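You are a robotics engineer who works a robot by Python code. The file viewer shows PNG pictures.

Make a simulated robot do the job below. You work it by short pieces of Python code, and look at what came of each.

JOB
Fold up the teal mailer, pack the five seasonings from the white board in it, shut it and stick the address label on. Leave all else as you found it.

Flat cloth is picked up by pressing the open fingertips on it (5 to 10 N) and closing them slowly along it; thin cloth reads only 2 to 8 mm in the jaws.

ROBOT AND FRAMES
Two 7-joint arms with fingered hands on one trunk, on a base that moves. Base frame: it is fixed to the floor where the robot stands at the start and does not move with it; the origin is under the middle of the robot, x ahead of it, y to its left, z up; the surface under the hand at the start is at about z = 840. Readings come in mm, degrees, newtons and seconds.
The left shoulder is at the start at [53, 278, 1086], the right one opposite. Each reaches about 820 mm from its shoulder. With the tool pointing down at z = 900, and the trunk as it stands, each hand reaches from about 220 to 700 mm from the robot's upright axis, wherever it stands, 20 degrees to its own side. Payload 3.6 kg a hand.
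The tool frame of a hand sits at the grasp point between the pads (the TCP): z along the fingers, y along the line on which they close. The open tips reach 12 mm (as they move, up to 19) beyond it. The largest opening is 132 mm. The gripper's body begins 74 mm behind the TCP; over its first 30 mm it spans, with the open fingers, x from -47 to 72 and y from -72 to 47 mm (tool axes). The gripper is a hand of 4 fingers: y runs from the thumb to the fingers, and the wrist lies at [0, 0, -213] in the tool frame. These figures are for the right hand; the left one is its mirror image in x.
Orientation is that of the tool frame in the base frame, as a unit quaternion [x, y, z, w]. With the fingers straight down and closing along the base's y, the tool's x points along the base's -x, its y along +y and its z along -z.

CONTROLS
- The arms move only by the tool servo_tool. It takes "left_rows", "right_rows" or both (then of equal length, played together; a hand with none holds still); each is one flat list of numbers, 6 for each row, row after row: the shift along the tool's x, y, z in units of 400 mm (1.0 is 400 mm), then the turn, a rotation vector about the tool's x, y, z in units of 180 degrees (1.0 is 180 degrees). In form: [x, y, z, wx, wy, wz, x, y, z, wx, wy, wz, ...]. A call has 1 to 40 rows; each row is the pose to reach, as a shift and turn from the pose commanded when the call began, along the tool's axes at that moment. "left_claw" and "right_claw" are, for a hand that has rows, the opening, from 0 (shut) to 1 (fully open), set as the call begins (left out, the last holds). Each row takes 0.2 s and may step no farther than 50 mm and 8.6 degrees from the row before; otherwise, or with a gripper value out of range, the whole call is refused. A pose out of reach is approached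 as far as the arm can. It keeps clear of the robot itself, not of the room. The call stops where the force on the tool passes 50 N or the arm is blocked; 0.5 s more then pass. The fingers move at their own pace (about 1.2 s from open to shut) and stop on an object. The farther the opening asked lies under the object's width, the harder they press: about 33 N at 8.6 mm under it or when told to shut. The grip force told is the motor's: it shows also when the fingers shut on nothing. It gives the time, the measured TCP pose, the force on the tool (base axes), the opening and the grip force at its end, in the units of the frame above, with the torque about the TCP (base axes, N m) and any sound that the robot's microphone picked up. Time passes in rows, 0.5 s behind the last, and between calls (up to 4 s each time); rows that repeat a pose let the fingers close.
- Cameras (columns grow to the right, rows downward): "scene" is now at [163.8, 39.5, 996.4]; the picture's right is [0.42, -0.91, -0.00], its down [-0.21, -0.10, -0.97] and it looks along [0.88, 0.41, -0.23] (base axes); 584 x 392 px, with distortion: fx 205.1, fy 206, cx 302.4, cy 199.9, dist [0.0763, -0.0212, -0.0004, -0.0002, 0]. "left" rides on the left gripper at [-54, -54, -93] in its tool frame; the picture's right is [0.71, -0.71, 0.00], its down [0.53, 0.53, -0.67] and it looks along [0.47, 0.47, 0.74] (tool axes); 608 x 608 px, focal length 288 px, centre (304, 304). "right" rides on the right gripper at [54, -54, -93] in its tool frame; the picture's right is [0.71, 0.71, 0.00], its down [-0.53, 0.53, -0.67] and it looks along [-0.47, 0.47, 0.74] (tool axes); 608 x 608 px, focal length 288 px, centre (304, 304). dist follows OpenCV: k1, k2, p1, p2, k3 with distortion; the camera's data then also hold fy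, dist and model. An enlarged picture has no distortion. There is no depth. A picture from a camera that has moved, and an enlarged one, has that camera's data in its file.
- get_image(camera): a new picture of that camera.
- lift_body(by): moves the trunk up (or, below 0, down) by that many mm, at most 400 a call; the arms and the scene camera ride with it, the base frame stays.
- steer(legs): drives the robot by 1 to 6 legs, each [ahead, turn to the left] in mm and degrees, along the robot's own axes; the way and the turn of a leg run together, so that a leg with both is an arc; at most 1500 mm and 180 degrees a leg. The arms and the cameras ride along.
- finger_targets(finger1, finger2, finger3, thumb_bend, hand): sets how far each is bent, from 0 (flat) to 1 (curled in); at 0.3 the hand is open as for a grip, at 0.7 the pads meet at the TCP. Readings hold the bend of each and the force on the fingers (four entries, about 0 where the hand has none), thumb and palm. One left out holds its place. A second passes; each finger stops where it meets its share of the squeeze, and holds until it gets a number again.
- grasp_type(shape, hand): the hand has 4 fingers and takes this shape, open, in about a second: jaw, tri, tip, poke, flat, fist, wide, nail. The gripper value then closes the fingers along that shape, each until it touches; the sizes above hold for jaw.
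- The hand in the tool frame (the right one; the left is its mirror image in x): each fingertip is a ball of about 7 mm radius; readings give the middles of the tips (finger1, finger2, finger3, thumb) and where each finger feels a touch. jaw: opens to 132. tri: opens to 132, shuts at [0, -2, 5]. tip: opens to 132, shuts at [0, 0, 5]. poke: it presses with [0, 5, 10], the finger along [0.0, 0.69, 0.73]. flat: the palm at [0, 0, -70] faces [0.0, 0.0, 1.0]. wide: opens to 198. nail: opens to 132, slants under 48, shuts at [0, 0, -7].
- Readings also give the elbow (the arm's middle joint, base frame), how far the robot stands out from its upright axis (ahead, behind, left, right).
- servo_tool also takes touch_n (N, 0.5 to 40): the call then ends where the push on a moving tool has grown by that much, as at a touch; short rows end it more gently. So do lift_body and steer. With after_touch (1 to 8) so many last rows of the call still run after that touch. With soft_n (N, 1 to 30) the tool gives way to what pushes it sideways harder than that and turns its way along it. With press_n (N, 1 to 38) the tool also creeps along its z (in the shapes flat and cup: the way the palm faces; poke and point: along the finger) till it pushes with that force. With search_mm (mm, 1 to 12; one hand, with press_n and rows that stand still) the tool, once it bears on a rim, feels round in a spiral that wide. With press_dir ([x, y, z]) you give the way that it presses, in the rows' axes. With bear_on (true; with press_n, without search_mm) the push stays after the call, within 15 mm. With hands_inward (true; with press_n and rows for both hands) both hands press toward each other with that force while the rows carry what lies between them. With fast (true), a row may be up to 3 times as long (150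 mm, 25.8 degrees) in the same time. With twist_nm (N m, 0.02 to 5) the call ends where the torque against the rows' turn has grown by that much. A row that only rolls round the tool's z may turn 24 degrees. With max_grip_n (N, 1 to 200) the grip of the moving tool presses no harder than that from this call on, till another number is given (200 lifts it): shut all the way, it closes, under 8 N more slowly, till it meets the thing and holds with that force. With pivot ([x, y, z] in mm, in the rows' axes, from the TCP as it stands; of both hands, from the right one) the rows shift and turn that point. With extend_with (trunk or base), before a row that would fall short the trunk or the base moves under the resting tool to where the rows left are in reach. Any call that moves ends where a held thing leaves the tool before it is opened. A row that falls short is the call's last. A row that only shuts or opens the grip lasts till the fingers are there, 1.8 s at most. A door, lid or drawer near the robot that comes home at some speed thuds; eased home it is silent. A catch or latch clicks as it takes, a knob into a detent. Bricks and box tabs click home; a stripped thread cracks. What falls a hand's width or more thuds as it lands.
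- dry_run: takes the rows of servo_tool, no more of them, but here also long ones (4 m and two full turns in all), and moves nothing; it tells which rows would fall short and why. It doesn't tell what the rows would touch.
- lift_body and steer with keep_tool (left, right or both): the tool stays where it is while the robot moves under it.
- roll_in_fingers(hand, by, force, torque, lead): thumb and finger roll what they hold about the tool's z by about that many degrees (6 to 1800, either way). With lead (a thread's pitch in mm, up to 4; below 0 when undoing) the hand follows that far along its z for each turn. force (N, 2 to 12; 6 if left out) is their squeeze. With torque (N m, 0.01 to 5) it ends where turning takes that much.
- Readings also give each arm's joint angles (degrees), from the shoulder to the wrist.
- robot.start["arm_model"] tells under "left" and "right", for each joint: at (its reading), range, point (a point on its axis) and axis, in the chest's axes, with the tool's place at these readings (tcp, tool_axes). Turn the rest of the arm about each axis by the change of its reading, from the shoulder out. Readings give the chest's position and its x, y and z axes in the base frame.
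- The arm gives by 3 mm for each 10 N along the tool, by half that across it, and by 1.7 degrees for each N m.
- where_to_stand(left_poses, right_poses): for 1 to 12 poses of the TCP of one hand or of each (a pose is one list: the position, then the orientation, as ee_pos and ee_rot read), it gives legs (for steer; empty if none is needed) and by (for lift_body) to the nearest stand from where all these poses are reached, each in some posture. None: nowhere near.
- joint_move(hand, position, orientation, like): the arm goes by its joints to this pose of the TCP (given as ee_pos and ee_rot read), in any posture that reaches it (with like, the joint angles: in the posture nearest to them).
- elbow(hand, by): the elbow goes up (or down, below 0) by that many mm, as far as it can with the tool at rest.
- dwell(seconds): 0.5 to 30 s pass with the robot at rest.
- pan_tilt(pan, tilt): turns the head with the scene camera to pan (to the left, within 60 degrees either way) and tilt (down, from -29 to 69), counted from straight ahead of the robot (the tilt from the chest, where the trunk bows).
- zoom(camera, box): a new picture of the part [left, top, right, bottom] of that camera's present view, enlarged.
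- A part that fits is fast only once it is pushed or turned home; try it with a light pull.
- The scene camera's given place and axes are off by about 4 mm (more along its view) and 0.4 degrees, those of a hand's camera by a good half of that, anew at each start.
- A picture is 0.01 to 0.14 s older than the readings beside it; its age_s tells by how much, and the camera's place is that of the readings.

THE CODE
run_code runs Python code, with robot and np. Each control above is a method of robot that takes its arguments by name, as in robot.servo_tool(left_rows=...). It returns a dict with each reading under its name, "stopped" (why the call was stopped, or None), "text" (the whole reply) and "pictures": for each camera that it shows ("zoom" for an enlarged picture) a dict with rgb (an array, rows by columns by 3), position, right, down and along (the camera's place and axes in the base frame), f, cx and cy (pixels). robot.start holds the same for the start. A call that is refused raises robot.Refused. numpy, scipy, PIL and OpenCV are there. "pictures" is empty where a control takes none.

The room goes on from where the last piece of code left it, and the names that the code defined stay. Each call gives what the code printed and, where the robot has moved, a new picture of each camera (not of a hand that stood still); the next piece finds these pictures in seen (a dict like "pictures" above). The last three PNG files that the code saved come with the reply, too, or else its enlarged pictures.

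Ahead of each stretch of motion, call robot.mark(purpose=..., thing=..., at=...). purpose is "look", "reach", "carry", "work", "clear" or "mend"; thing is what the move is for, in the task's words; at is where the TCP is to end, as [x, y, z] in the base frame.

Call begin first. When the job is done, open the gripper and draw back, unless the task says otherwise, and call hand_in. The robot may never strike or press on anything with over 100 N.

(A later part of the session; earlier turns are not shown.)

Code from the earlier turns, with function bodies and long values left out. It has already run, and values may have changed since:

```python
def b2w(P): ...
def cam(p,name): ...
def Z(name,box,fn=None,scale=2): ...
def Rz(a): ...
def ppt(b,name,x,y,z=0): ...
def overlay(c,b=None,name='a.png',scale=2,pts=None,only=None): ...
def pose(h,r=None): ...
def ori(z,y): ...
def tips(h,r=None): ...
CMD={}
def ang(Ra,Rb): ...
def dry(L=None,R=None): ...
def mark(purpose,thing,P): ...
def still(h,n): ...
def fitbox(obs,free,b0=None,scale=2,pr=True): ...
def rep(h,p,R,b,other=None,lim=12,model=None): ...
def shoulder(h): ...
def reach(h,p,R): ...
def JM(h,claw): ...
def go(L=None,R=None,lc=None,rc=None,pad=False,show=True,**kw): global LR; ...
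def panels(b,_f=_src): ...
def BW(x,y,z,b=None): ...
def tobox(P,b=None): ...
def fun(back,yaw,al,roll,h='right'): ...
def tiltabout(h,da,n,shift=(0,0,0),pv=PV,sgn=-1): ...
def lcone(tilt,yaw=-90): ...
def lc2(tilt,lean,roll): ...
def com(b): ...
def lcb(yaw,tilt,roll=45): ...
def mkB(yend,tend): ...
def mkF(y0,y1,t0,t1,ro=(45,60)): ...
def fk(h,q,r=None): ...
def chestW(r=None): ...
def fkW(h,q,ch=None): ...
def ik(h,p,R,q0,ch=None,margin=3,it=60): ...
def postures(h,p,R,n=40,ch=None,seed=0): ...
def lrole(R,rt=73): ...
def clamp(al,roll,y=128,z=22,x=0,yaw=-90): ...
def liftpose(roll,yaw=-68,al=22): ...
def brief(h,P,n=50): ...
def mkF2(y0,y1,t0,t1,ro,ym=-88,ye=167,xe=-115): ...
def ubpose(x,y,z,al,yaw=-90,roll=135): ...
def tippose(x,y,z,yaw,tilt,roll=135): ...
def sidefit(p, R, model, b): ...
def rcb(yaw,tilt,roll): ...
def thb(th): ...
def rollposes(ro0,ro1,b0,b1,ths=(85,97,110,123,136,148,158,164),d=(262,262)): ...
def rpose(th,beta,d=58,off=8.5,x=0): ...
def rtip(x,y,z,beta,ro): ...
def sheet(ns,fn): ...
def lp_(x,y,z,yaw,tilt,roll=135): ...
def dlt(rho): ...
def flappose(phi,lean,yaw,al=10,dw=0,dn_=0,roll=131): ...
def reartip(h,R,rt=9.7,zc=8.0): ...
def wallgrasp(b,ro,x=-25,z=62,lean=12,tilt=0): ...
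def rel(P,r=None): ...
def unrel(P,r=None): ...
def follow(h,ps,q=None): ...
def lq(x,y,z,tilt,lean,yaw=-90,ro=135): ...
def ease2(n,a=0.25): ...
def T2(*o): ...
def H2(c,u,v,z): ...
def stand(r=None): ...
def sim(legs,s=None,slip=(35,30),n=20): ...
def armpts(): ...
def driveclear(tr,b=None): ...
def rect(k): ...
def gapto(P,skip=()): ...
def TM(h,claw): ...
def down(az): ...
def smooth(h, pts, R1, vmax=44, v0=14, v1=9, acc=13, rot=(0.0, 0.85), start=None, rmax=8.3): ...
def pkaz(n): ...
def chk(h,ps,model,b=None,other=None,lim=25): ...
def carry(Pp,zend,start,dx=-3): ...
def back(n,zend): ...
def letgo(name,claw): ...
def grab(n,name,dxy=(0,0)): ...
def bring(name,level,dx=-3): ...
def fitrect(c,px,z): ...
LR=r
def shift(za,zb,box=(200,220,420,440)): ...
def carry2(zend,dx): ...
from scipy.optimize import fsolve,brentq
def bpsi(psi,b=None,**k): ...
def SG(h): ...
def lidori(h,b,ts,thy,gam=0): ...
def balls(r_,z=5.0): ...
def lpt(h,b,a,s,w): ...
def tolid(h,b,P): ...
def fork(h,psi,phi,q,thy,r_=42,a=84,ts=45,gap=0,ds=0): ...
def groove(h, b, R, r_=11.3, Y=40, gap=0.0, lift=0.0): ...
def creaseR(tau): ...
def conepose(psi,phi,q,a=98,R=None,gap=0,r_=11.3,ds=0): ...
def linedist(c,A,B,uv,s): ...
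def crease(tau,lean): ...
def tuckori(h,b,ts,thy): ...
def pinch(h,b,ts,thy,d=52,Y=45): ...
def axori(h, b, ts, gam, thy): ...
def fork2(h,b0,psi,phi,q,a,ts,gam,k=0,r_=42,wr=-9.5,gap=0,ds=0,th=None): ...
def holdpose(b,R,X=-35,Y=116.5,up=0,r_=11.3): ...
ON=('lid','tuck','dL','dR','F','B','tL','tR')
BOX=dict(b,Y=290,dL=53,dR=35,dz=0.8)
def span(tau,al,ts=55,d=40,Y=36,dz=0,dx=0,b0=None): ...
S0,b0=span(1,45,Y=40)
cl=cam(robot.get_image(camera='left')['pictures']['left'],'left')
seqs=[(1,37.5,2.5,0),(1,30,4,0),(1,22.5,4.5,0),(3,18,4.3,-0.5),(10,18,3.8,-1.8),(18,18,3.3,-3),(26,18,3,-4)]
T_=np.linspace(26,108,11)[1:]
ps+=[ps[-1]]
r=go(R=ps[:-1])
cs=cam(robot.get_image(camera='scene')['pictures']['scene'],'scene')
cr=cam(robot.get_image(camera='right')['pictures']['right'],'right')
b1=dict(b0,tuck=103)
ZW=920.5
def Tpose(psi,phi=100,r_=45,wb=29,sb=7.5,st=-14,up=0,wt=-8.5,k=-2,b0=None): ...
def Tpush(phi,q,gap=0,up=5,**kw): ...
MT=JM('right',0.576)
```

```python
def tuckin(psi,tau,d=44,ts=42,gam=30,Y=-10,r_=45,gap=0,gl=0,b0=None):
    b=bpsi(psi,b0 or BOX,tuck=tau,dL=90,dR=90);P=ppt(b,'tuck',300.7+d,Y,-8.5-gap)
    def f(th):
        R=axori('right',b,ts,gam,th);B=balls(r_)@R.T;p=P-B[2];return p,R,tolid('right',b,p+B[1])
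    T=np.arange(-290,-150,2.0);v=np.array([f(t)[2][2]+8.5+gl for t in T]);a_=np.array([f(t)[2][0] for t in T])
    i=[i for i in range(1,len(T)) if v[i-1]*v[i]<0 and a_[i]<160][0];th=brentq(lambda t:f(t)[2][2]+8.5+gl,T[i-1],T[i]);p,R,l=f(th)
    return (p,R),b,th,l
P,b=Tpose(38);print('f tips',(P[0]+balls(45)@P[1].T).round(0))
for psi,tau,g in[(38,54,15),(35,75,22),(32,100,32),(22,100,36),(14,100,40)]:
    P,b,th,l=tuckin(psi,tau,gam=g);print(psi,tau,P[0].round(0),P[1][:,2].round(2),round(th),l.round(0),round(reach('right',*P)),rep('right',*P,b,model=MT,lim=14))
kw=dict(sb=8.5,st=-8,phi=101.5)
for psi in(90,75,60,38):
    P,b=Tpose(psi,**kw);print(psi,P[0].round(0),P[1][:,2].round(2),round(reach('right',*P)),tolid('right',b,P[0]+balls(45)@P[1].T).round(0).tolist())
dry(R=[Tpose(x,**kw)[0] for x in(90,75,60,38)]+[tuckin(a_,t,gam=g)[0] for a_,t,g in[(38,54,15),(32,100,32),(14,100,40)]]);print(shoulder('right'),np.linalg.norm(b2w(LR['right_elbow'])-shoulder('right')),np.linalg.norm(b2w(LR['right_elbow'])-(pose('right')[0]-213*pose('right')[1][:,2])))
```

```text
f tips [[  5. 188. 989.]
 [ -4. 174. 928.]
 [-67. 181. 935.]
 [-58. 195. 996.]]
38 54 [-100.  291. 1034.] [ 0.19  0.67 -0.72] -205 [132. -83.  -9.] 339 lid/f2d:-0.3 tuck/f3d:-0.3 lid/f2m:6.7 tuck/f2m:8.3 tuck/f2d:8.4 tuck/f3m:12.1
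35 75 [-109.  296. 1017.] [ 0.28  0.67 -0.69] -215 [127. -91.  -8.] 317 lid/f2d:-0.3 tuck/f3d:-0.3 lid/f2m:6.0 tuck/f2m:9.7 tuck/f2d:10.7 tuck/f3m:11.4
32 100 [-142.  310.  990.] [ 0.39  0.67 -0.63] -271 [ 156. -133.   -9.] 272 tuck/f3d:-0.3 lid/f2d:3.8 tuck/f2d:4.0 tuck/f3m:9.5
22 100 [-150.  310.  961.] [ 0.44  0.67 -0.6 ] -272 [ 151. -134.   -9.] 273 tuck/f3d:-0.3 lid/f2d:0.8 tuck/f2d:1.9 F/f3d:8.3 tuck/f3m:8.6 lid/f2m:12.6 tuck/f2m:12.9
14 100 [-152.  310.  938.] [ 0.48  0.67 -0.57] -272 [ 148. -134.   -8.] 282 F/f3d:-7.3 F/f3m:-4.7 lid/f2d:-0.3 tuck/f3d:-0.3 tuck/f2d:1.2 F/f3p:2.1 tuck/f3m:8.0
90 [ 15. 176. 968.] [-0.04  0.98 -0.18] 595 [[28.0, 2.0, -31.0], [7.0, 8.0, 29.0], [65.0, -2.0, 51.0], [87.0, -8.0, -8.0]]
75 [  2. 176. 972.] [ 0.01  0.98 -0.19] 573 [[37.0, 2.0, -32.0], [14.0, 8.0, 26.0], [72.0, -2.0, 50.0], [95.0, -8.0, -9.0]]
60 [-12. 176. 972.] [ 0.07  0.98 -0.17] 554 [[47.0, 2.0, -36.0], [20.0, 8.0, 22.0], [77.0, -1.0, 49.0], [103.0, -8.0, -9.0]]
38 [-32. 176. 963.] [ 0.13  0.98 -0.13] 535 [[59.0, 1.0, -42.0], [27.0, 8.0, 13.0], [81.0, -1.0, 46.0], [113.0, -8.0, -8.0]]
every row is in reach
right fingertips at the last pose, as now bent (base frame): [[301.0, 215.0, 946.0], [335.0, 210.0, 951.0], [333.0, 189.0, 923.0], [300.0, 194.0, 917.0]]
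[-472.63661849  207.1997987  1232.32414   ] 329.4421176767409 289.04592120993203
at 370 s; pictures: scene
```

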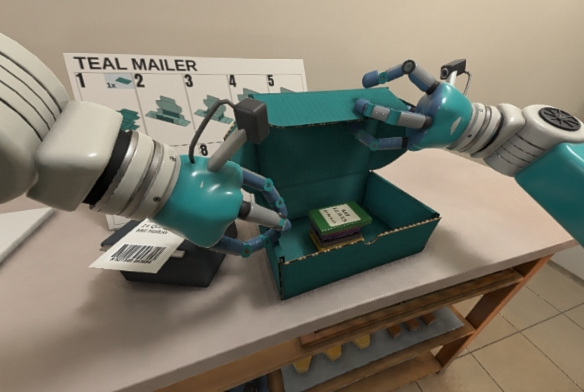

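```python
TK=dict(sb=8.5,st=-8)
def Tpush(phi,q,gap=0,yaw=0,up=5,phie=101.5,dY=0):
    (p,R),b=Tpose(90,phi=phie,up=up,wt=-11.5,**TK);Bl=balls(45)@R.T;l=tolid('right',b,p+Bl);i=np.argmax(l[:,2]);f=l[i]
    c_,s_=np.cos(np.radians(phi)),np.sin(np.radians(phi));q=q or (f[1]*np.cos(np.radians(phie))+f[2]*np.sin(np.radians(phie)))
    R2=Rz(-yaw)@R;return (lpt('right',b,f[0],q*c_+(8.5+gap)*s_,q*s_-(8.5+gap)*c_)-R2@balls(45)[i]+[0,dY,0],R2),dict(b,dR=phi)
RPRE,_=Tpush(35,55,20,yaw=22)
EX=[span(t,a,Y=y,dx=2.5,dz=z,b0=b0) for t,a,y,z in[(103,18,41,-1.5),(95,18,43,-1),(87,19,47,0),(79,20,52,0),(71,22,58,0),(64,24,66,0)]]
for P,b in EX: print(P[0].round(0),rep('right',*P,b,model=JM('right',0.29),lim=8))
pe,Re=EX[-1][0];ax=Re[:,2]
R2=smooth('right',[pe-ax*22,pe-ax*50+[4,0,6],[0,128,1118],[46,110,1045],RPRE[0]],RPRE[1],start=(pe,Re),rot=(0.15,0.9),v0=17,v1=8,acc=8,vmax=34)
RA=[P for P,b in EX]+R2
for P in R2: print(P[0].round(0),round(reach('right',*P)),rep('right',*P,BOX,model=JM('right',0.29),lim=20))
print(rep('right',*RPRE,BOX,model=MT,lim=30),round(ang(Re,RPRE[1])))
RLc=axori('left',BOX,45,13,135)
LPRE,_=conepose(90,53,48,gap=14)
p1=CMD['left'][0]
L2=smooth('left',[p1+[2,8,22],[-76,442,985],[-42,478,1010],[-4,474,1018],LPRE[0]],RLc,v0=10,v1=7,acc=7,vmax=26)
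chk('left',L2[1:],JM('left',0.065));print(len(RA),len(L2),LPRE[0])
LA=still('left',len(RA)-len(L2))+L2
dry(L=LA,R=RA)
```

```text
[ -17.  245. 1057.] tuck/f3m:-3.8 tuck/f3d:-2.8 tuck/f1m:0.3 tuck/f1d:1.3 tuck/f1p:5.4 lid/f1d:6.0 lid/f1p:7.7
[ -19.  243. 1063.] tuck/f3m:-3.0 tuck/f3d:-2.0 tuck/f1m:-0.5 tuck/f1d:0.5 tuck/f1p:4.8 lid/f1d:7.6
[ -19.  239. 1070.] tuck/f1m:-1.4 tuck/f3m:-1.2 tuck/f1d:-0.4 tuck/f3d:-0.2 tuck/f1p:4.6
[ -18.  234. 1076.] tuck/f1m:-1.3 tuck/f3m:-0.4 tuck/f1d:-0.3 tuck/f3d:0.6 tuck/f1p:5.7
[ -17.  228. 1082.] tuck/f1m:-0.8 tuck/f1d:0.2 tuck/f3m:0.8 tuck/f3d:1.8
[ -15.  220. 1087.] tuck/f1m:-0.2 tuck/f1d:0.8 tuck/f3m:1.9 tuck/f3d:2.9
[ -24.  207. 1091.] 391 tuck/f3d:-5.6 tuck/f3m:2.8 tuck/thm:3.4 tuck/thd:4.4 tuck/f1d:7.9 tuck/f1m:9.3 dR/f1p:17.7
[ -35.  188. 1101.] 389 tuck/f3d:7.9 tuck/f1d:8.5 tuck/thd:8.6 tuck/thm:17.2 tuck/f1m:19.5
[ -30.  160. 1111.] 413 
[  -9.  135. 1117.] 450 
[  17.  121. 1107.] 488 
[  34.  115. 1080.] 519 
[  45.  111. 1049.] 546 
[  49.  105. 1019.] 568 
[ 51. 102. 996.] 583 
[ 52. 100. 980.] 590 
[ 52.  99. 973.] 593 
dR/f3d:19.7 dR/f3m:23.7 25
9 rows [('dL', (13.7, 'thd', 8)), ('tL', (14.4, 'f3d', 0)), ('sL', (15.5, 'f3d', 0)), ('iL', (17.3, 'f3d', 0)), ('eFL', (18.7, 'f3d', 0))]
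17 10 [   3.62479079  459.08391295 1016.9227305 ]
every row is in reach
left fingertips at the last pose, as now bent (base frame): [[420.0, 385.0, 1020.0], [418.0, 397.0, 1009.0], [404.0, 391.0, 1005.0], [405.0, 380.0, 1016.0]]
right fingertips at the last pose, as now bent (base frame): [[603.0, 76.0, 960.0], [570.0, 72.0, 948.0], [561.0, 77.0, 982.0], [594.0, 81.0, 994.0]]
at 370 s; pictures: scene
```

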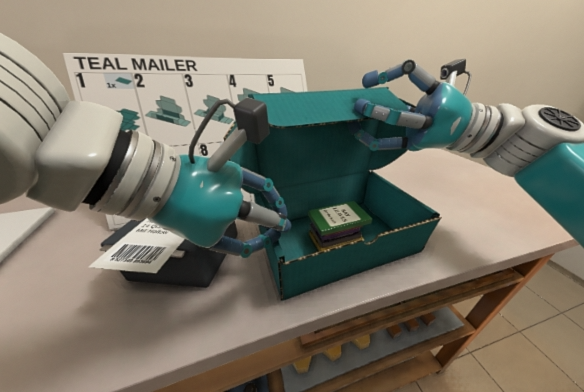

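```python
mark('reach','dust flaps of the mailer',RPRE[0])
r=go(L=LA,R=RA)
cs=cam(robot.get_image(camera='scene')['pictures']['scene'],'scene');cl=cam(robot.get_image(camera='left')['pictures']['left'],'left');cr=cam(robot.get_image(camera='right')['pictures']['right'],'right')
overlay(cs,BOX,'s.png',only=ON);overlay(cl,BOX,'l.png',only=ON,pts=tips('left'));overlay(cr,BOX,'r.png',only=ON+('sR',),pts=tips('right'));
```

```text
Traceback (most recent call last):
  File "code256", line 2, in <module>
    r=go(L=LA,R=RA)
  File "code36", line 10, in go
    r=robot.servo_tool(**a,**kw)
Refused: row 3 steps farther than a row can; nothing moved
at 370 s; pictures: scene
```

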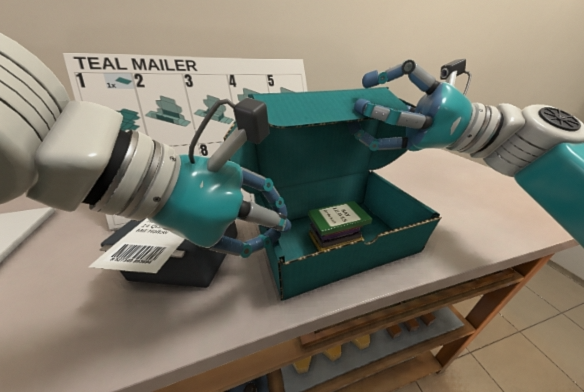

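```python
def steps(h,ps):
    prev=CMD[h];o=[]
    for P in ps: o.append((round(float(np.linalg.norm(P[0]-prev[0]))),round(float(ang(P[1],prev[1])),1)));prev=P
    return o
EX=[span(t,a,Y=y,dx=2.5,dz=z,b0=b0) for t,a,y,z in[(102,18,41,-1.5),(94,18,43,-1),(86.5,19,47,0),(79,20,52,0),(71.5,21,58,0),(64.5,22.5,66,0)]]
pe,Re=EX[-1][0];ax=Re[:,2]
R2=smooth('right',[pe-ax*22+[0,0,3],pe-ax*50+[4,0,8],[0,128,1118],[46,110,1045],RPRE[0]],RPRE[1],start=(pe,Re),rot=(0.15,0.9),v0=17,v1=8,acc=8,vmax=34)
RA=[P for P,b in EX]+R2;LA=still('left',len(RA)-len(L2))+L2
print(steps('right',RA),steps('left',LA))
r=go(L=LA,R=RA)
cs=cam(robot.get_image(camera='scene')['pictures']['scene'],'scene');cl=cam(robot.get_image(camera='left')['pictures']['left'],'left');cr=cam(robot.get_image(camera='right')['pictures']['right'],'right')
overlay(cs,BOX,'s.png',only=ON);overlay(cl,BOX,'l.png',only=ON,pts=tips('left'));overlay(cr,BOX,'r.png',only=ON+('sR',),pts=tips('right'));
```

```text
[(5, 6.0), (7, 8.0), (8, 8.3), (8, 8.3), (8, 8.3), (10, 8.3), (17, 0.0), (24, 0.0), (30, 3.3), (33, 3.6), (31, 3.6), (33, 3.6), (33, 3.6), (31, 3.4), (23, 2.0), (16, 0.0), (8, 0.0)] [(0, 0.0), (0, 0.0), (0, 0.0), (0, 0.0), (0, 0.0), (0, 0.0), (0, 0.0), (9, 0.1), (16, 0.2), (22, 0.3), (24, 0.3), (24, 0.3), (24, 0.3), (24, 0.3), (19, 0.2), (12, 0.0), (6, 0.0)]
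t=374.3 stopped=None chestz=1211.3
 l: p[   3.6  456.6 1015.3] z[ 0.15 -0.71 -0.69] y[ 0.8   0.5  -0.33] F[-1.3 -0.3  0.7] w9.3 ff[0.0, 0.0, 0.0, 0.0, 0.0, 0.1] q[  49   48  -46  119 -112   58  -58]
 r: p[ 53.9  99.6 970.6] z[ 0.32  0.93 -0.18] y[-0.49  0.   -0.87] F[-0.1  0.  -0.1] w37.6 ff[0.1, 0.0, 0.0, 0.1, 0.0, 0.1] q[ 47  32  -5  36 -70  93 -68]
 >> left joints allow a turn about the tool's z of: [190.0, -260.0]
 >> right joints allow a turn about the tool's z of: [240.0, -100.0]
at 374 s; pictures: scene, right, left, s.png, l.png, r.png
```

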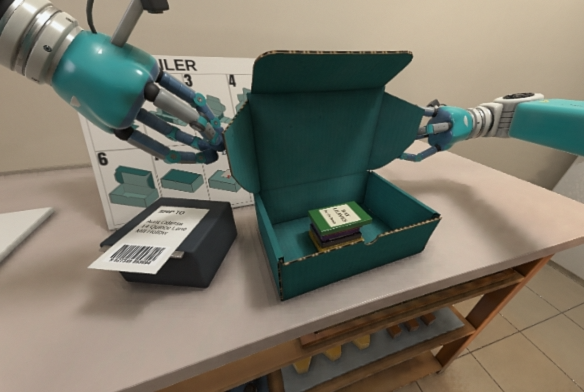

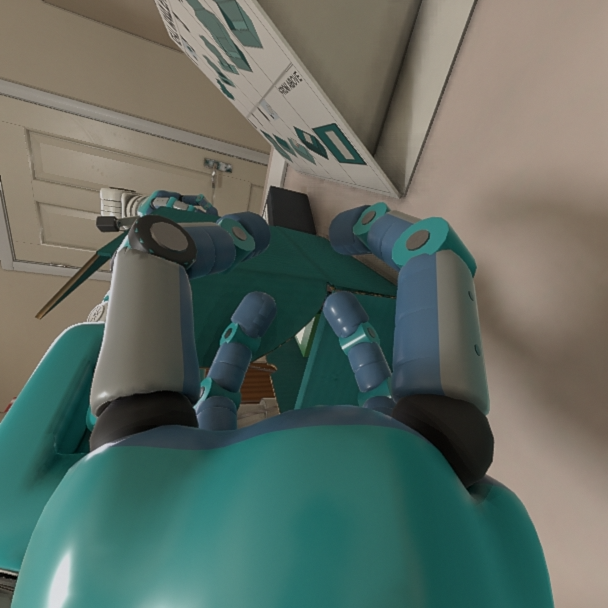

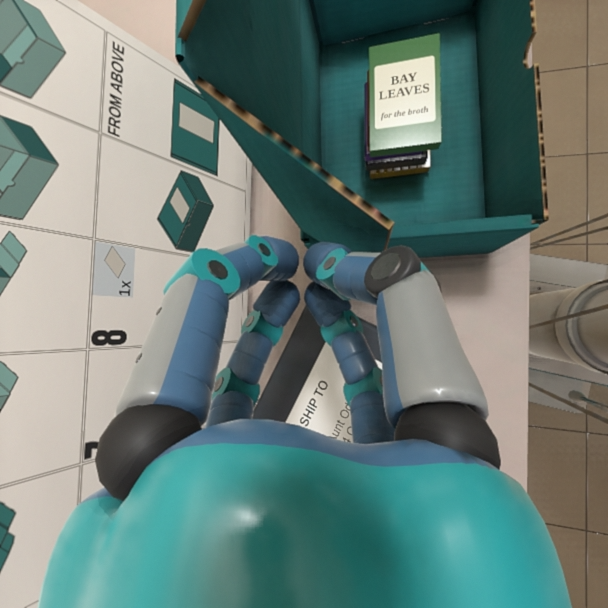

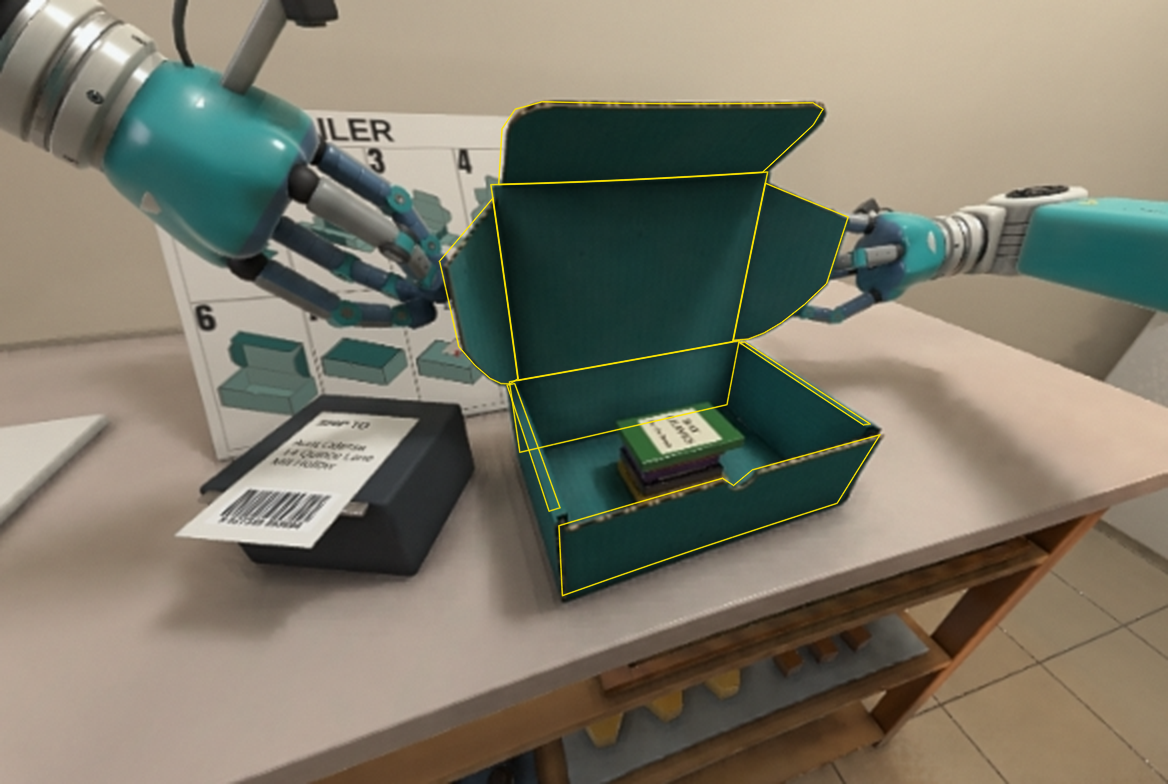

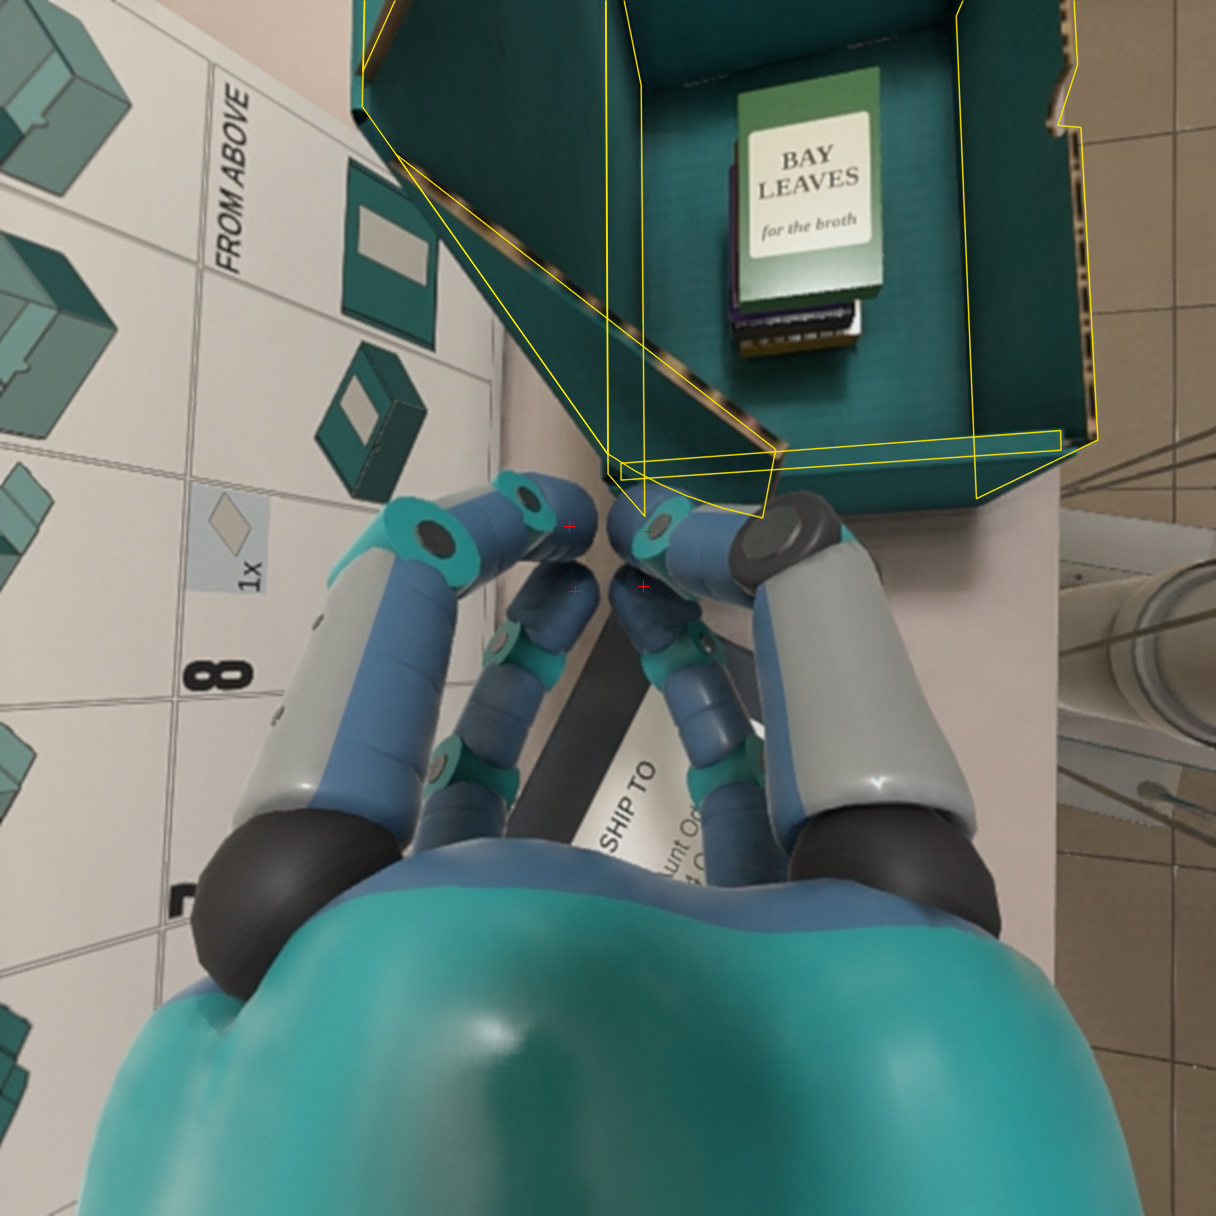

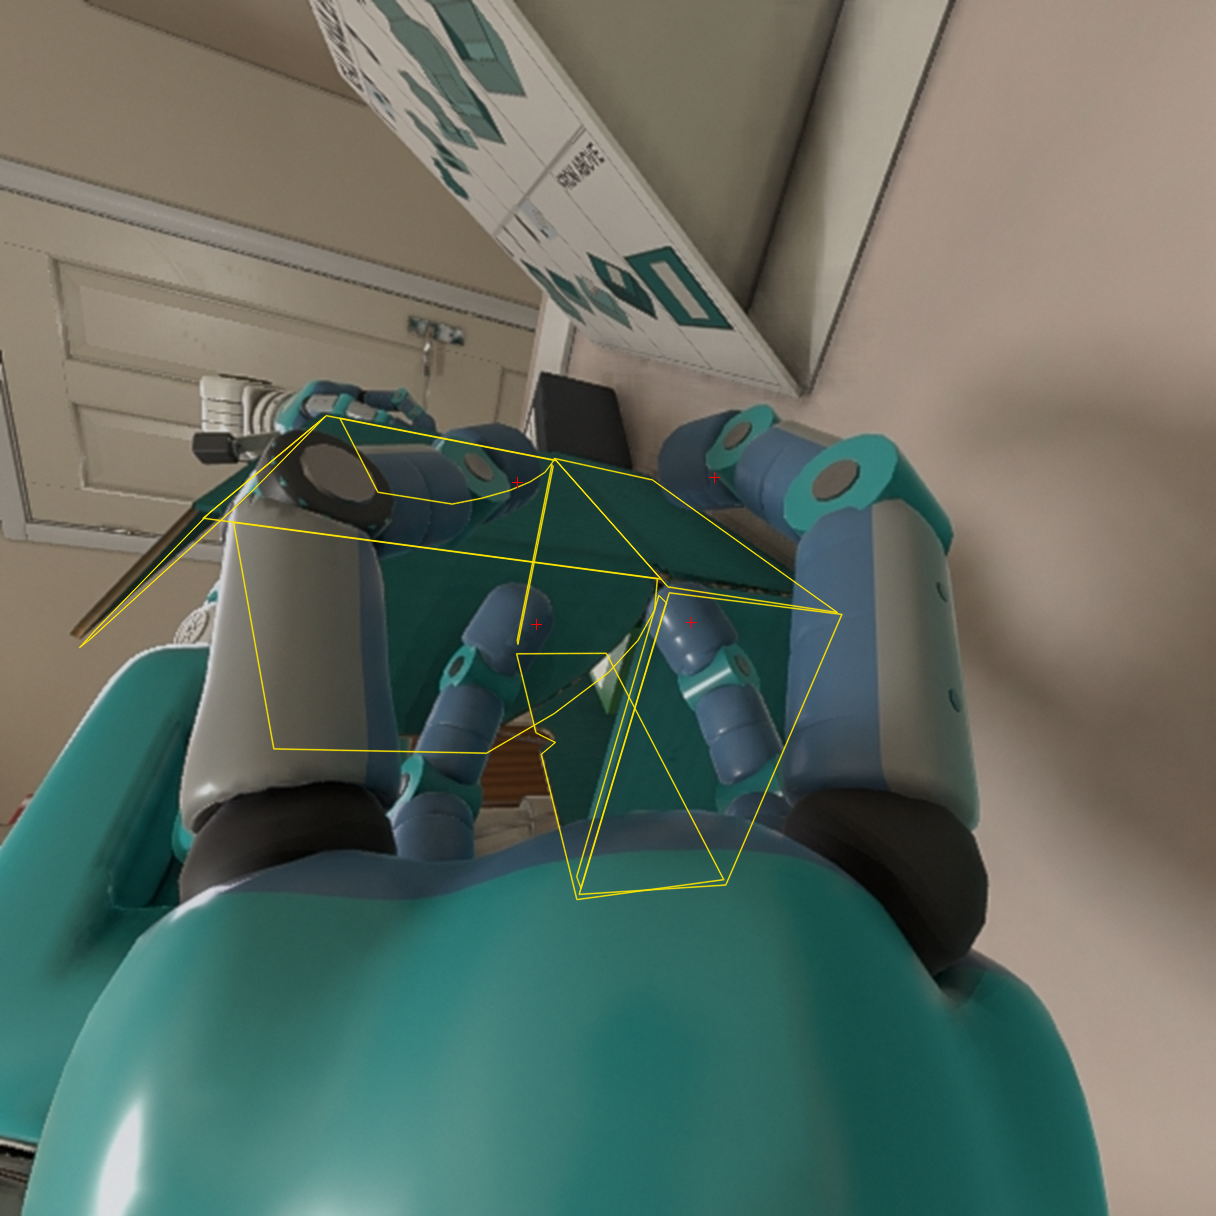

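```python
RP=[Tpush(f,q,g,yaw=y)[0] for f,q,g,y in[(34,55,13,21),(34,55,5,20),(36,55,0,18),(46,54,0,15),(57,53,0,12),(68,52,0,9),(79,51,0,6),(89,50.5,0,3),(97,50,0,1),(101.5,None,0,0)]]
RP=[(p+[3*min(1,i/5),0,0],R) for i,(p,R) in enumerate(RP)]
LP=[conepose(90,f,q,gap=g)[0] for f,q,g in[(53,48,10),(53,48,5),(54,48,0),(60,47,0),(67,46,0),(75,45,0),(83,43.5,0),(91,42.5,0),(97,41.5,0),(101,41,0)]]
print(steps('right',RP),steps('left',LP),[round(reach('right',*P)) for P in RP])
for P,f in zip(RP,(34,34,36,46,57,68,79,89,97,101.5)): print(rep('right',*P,bpsi(90,dR=f),model=MT,lim=8))
mark('work','dust flaps of the mailer',RP[-1][0])
r=go(L=LP,R=RP,rc=0.576)
b1=dict(BOX,dL=101,dR=101.5)
cs=cam(robot.get_image(camera='scene')['pictures']['scene'],'scene');cl=cam(robot.get_image(camera='left')['pictures']['left'],'left');cr=cam(robot.get_image(camera='right')['pictures']['right'],'right')
overlay(cs,b1,'s.png',only=ON,pts=tips('right'));overlay(cl,b1,'l.png',only=ON,pts=tips('left'));overlay(cr,b1,'r.png',only=ON+('sR',),pts=tips('right'));
print(tolid('right',b1,tips('right')).round(1),tolid('left',b1,tips('left')).round(1),RP[-1][0],LP[-1][0])
```

```text
[(8, 1.2), (8, 1.0), (7, 2.0), (10, 3.0), (11, 3.0), (11, 3.0), (12, 3.0), (11, 3.0), (8, 2.0), (5, 1.0)] [(3, 0.4), (5, 0.0), (6, 0.0), (6, 0.0), (7, 0.0), (7, 0.0), (7, 0.0), (7, 0.0), (4, 0.0), (2, 0.0)] [589, 585, 585, 586, 587, 588, 590, 593, 595, 598]

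dR/f3d:5.2
dR/f3d:0.7 dR/f3m:6.4
dR/f3d:0.9
dR/f3d:1.0
dR/f3d:0.8
dR/f3d:0.3
dR/f3d:-0.2 lid/thd:5.9 tR/f2d:6.5 dR/thd:6.7 sR/f2d:6.8
dR/f3d:-0.7 tR/f2d:2.7 lid/thd:4.0 sR/f2d:4.0 iR/f2d:5.4 dR/thd:5.5 dR/f2d:7.0
dR/f3d:-0.9 tR/f2d:2.2 iR/f2d:3.8 sR/f2d:4.0 dR/f2d:4.7 lid/thd:5.7 dR/thd:7.2
t=376.8 stopped=None chestz=1211.3
 l: p[ -15.7  412.8 1017.8] z[ 0.16 -0.71 -0.69] y[ 0.8   0.5  -0.33] F[0.3 2.2 0.7] w9.8 ff[2.7, 0.0, 0.0, 0.0, 0.0, 0.0] q[  53   41  -49  118 -120   62  -50]
 r: p[ 15.8 174.3 975.5] z[-0.06  0.98 -0.17] y[-0.46 -0.18 -0.87] F[-0.  -2.6 -0.3] w75.9 ff[0.0, 0.0, 1.8, 0.1, 0.0, 0.0] q[ 53  26 -13  30 -70 108 -73]
 >> left_touch: [[-14.0, -4.2, 8.7], -, -, -]
 >> right_touch: [-, -, [-48.2, -4.3, 12.4], -]
 >> left joints allow a turn about the tool's z of: [200.0, -230.0]
 >> right joints allow a turn about the tool's z of: [250.0, -100.0]
[[ 32.8   3.9 -30.1]
 [ 15.6   9.6  29. ]
 [ 74.4  -0.7  49.8]
 [ 92.1  -6.7  -9.7]] [[98.8  5.5 34.5]
 [89.5 16.3 31.5]
 [85.8 15.1 46.3]
 [96.9  4.8 49.2]] [ 19.57917901 176.13766191 972.69150911] [ -16.55335768  410.46444889 1016.9227305 ]
at 377 s; pictures: scene, right, left, s.png, l.png, r.png
```

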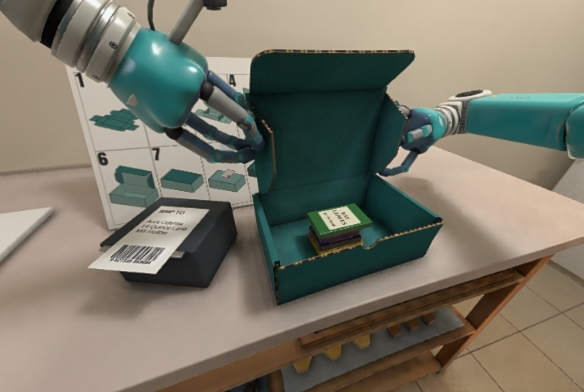

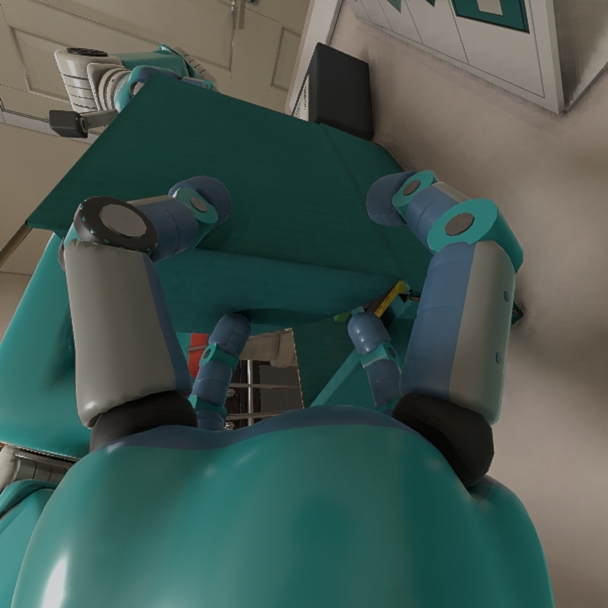

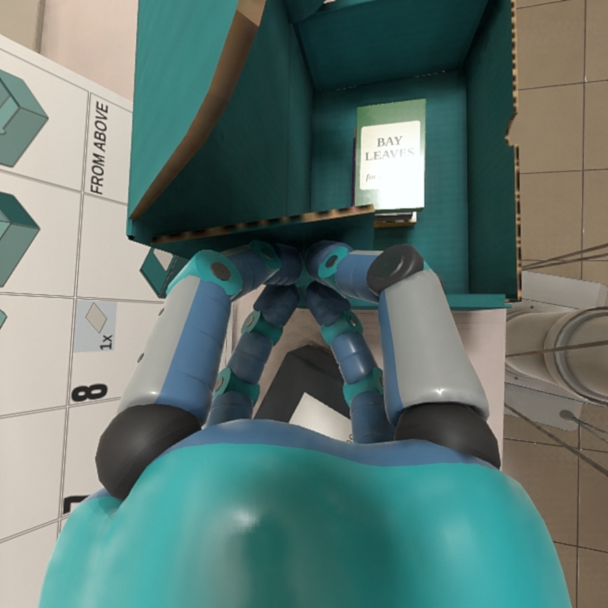

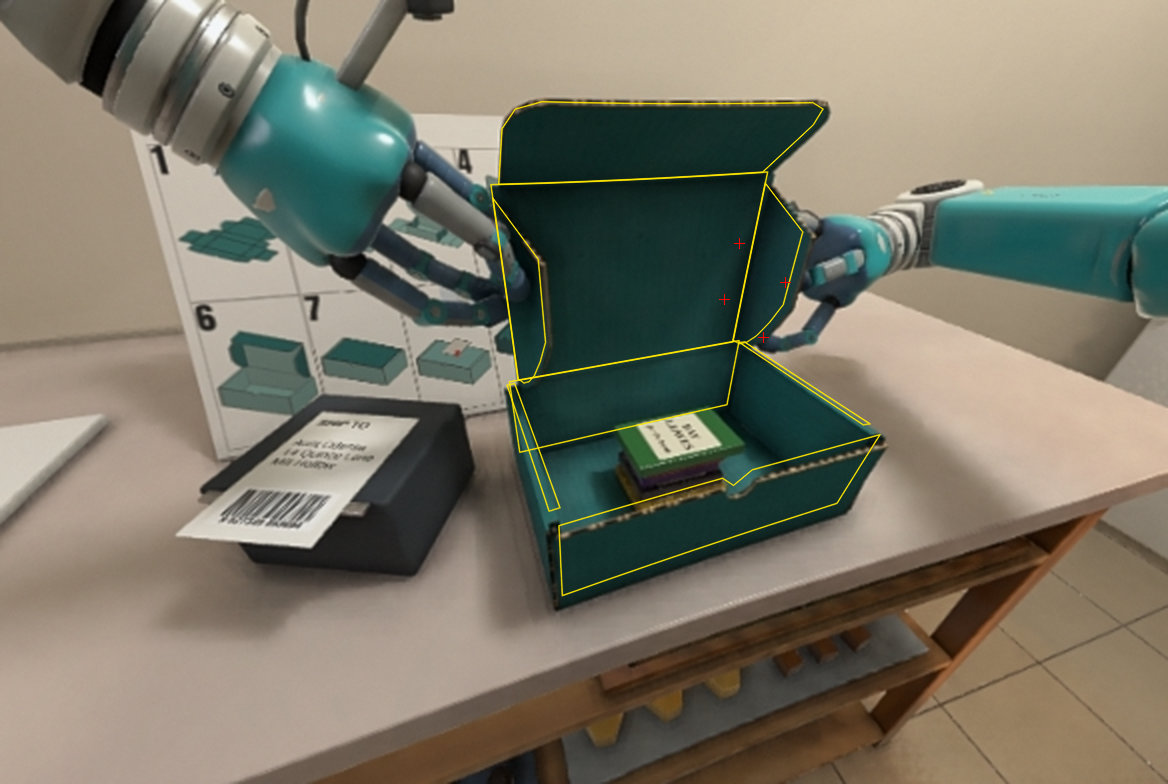

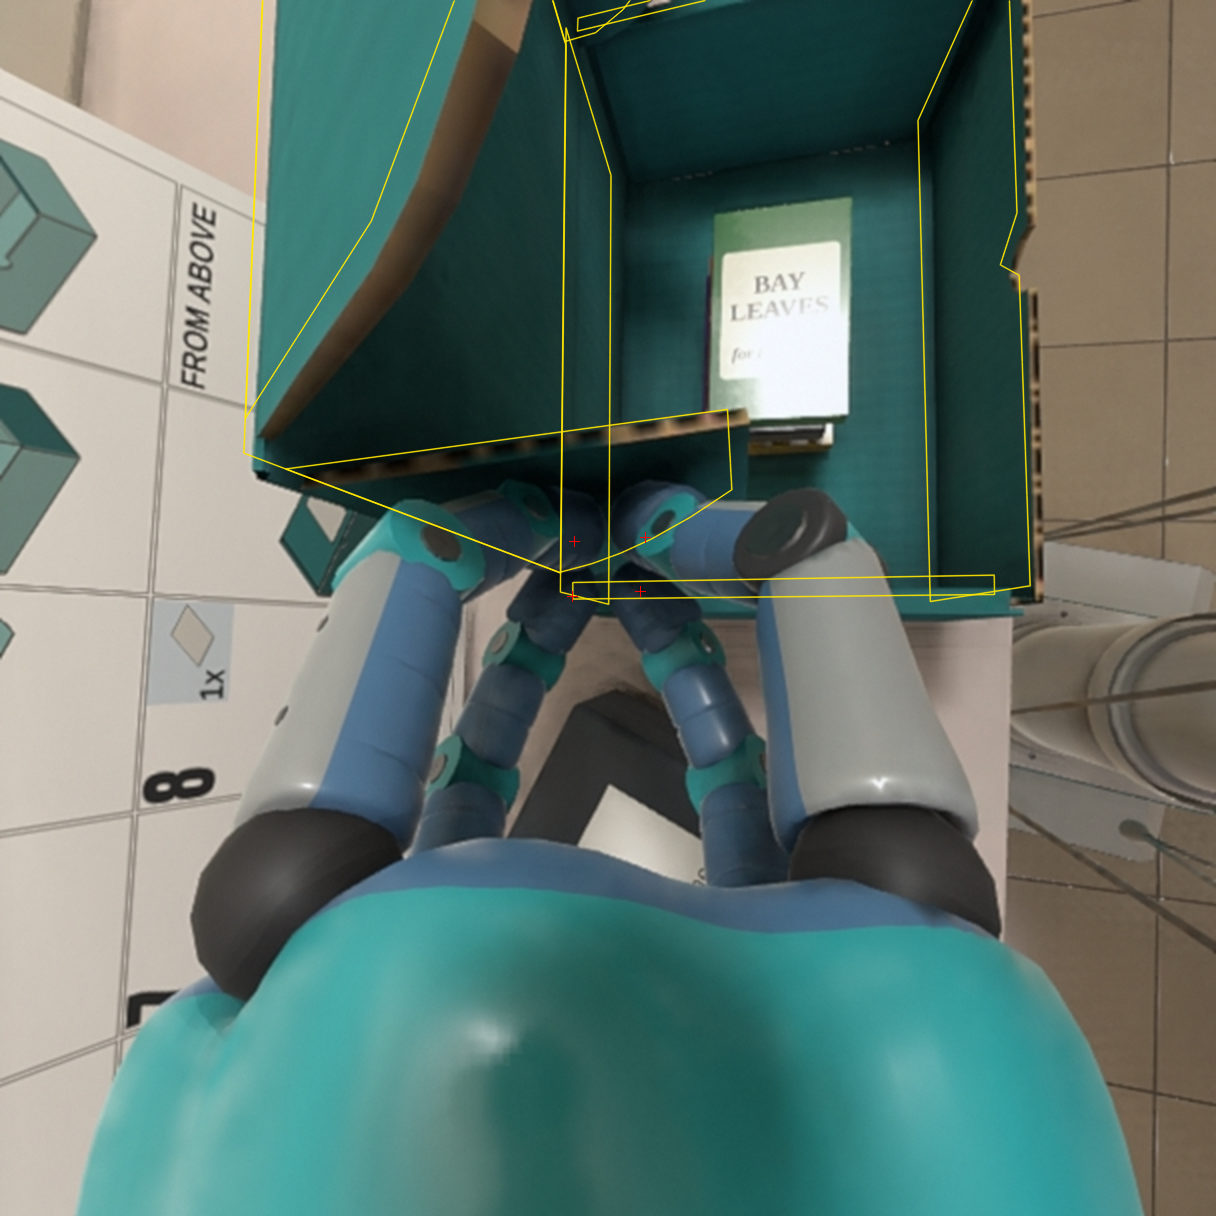

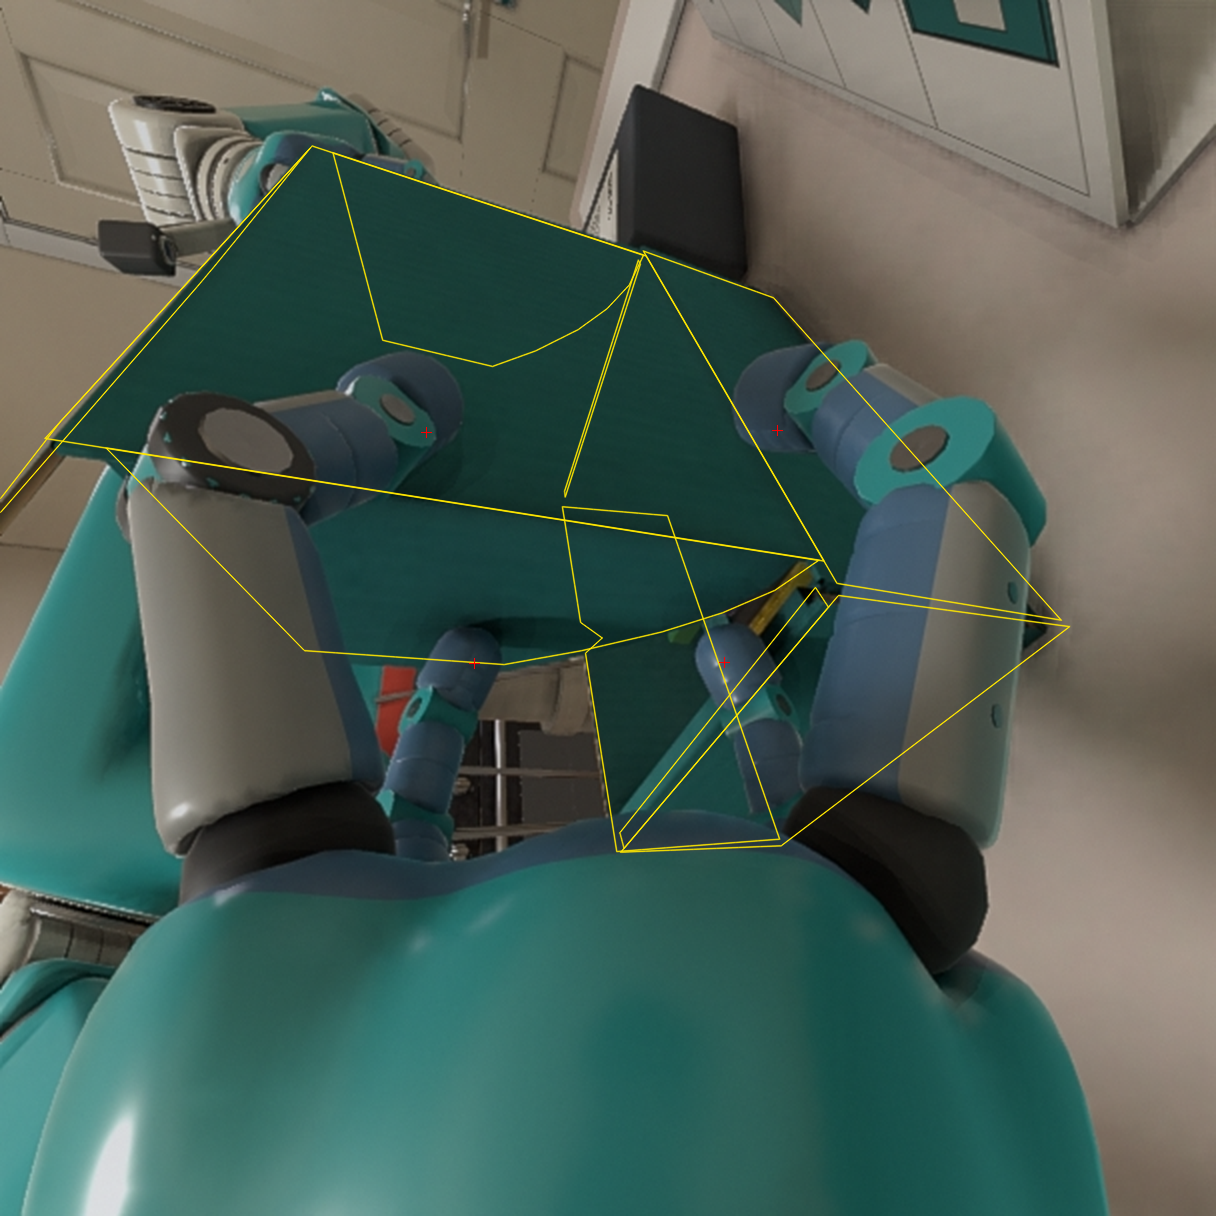

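```python
oS=[(cs,(557,609),('base',-77.5,120.8,-1.5)),(cs,(888,443),('F',-153,-116.5)),(cs,(558,536),('F',-153,116.5)),(cs,(740,497),('F',-142,0)),(cs,(770,175),('lid',300.7,-109)),(cs,(494,187),('lid',300.7,109)),(cs,(812,237),('dR',270,-176.5)),(cs,(546,264),('dL',270,176.5)),(cs,(552,350),('dL',217,176.5))]
oL=[(cl,(1036,601),('F',-153,116.5)),(cl,(1019,270),('F',-142,0)),(cl,(628,182),('base',74.5,-111.8,1.5)),(cl,(932,140),('base',-74.5,-111.8,1.5)),(cl,(258,470),('lid',300.7,109)),(cl,(745,415),('dL',270,176.5))]
oR=[(cr,(62,452),('lid',300.7,-109)),(cr,(308,148),('lid',300.7,109,-1.5)),(cr,(775,298),('base',77.5,116.5,-1.5)),(cr,(818,572),('lid',153.5,-109)),(cr,(587,654),('F',-153,-11))]
bS=fitbox(oS,['X','Y','yaw','lid','dL','dR'],b1);bL=fitbox(oL,['X','Y','yaw','lid','dL'],b1);bR=fitbox(oR,['X','Y','yaw','lid'],b1)
ball=fitbox(oS+oL+oR,['X','Y','yaw','lid','dL','dR','F'],b1)
z1=Z('right',[290,250,450,410],None);overlay(z1,ball,'a.png',scale=1.6,only=('tR','sR','dR'),pts=tips('right'))
z2=Z('scene',[350,110,450,210],None);overlay(z2,ball,'b.png',scale=1.8,only=('tR',),pts=tips('right'))
print(tolid('right',ball,tips('right')).round(1),tobox(tips('right'),ball).round(1),tolid('left',ball,tips('left')).round(1))
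```

```text
{'X': -59.6, 'Y': 291.6, 'yaw': -0.2, 'lid': 2.0, 'dL': 104.2, 'dR': 100.6} res [-0.  3.  0. -1.  1.  0. -2. -3.  5. -2. -3. -0. -0. -1. -0.  0. -0. -2.]
{'X': -57.4, 'Y': 294.0, 'yaw': -1.0, 'lid': 1.1, 'dL': 102.9} res [ 5.  1. -3.  7. -2.  1. -0. -5.  1. -2. -2.  0.]
{'X': -55.3, 'Y': 292.1, 'yaw': -0.4, 'lid': 1.3} res [-5.  2.  5. -0. -0.  1. -4. -4. -3. -1.]
{'X': -56.4, 'Y': 293.1, 'yaw': -0.5, 'lid': 1.1, 'dL': 102.7, 'dR': 96.9, 'F': 83.6} res [-4. -2. -4. -2. -4. -2. -7. -5. -1. -2. -6. -2. -0. -4. -8. -4. -7. -6.  9. -4. -3.  3. -6.  1. -5. -7.  1. -3. -2. -3. -0.  5.  5.  1. -2.  2. -9. -2. -5.
 -0.]
[[ 32.8   5.7 -35. ]
 [ 15.5  11.9  24.1]
 [ 74.3   1.8  45. ]
 [ 92.1  -4.7 -14.4]] [[ 112.7 -114.7  110.3]
 [  53.6 -120.9   93. ]
 [  32.7 -110.8  151.9]
 [  92.2 -104.3  169.6]] [[98.8  3.1 31.7]
 [89.5 14.  28.8]
 [85.7 12.6 43.6]
 [96.8  2.2 46.4]]
at 377 s; pictures: a.png, b.png
```

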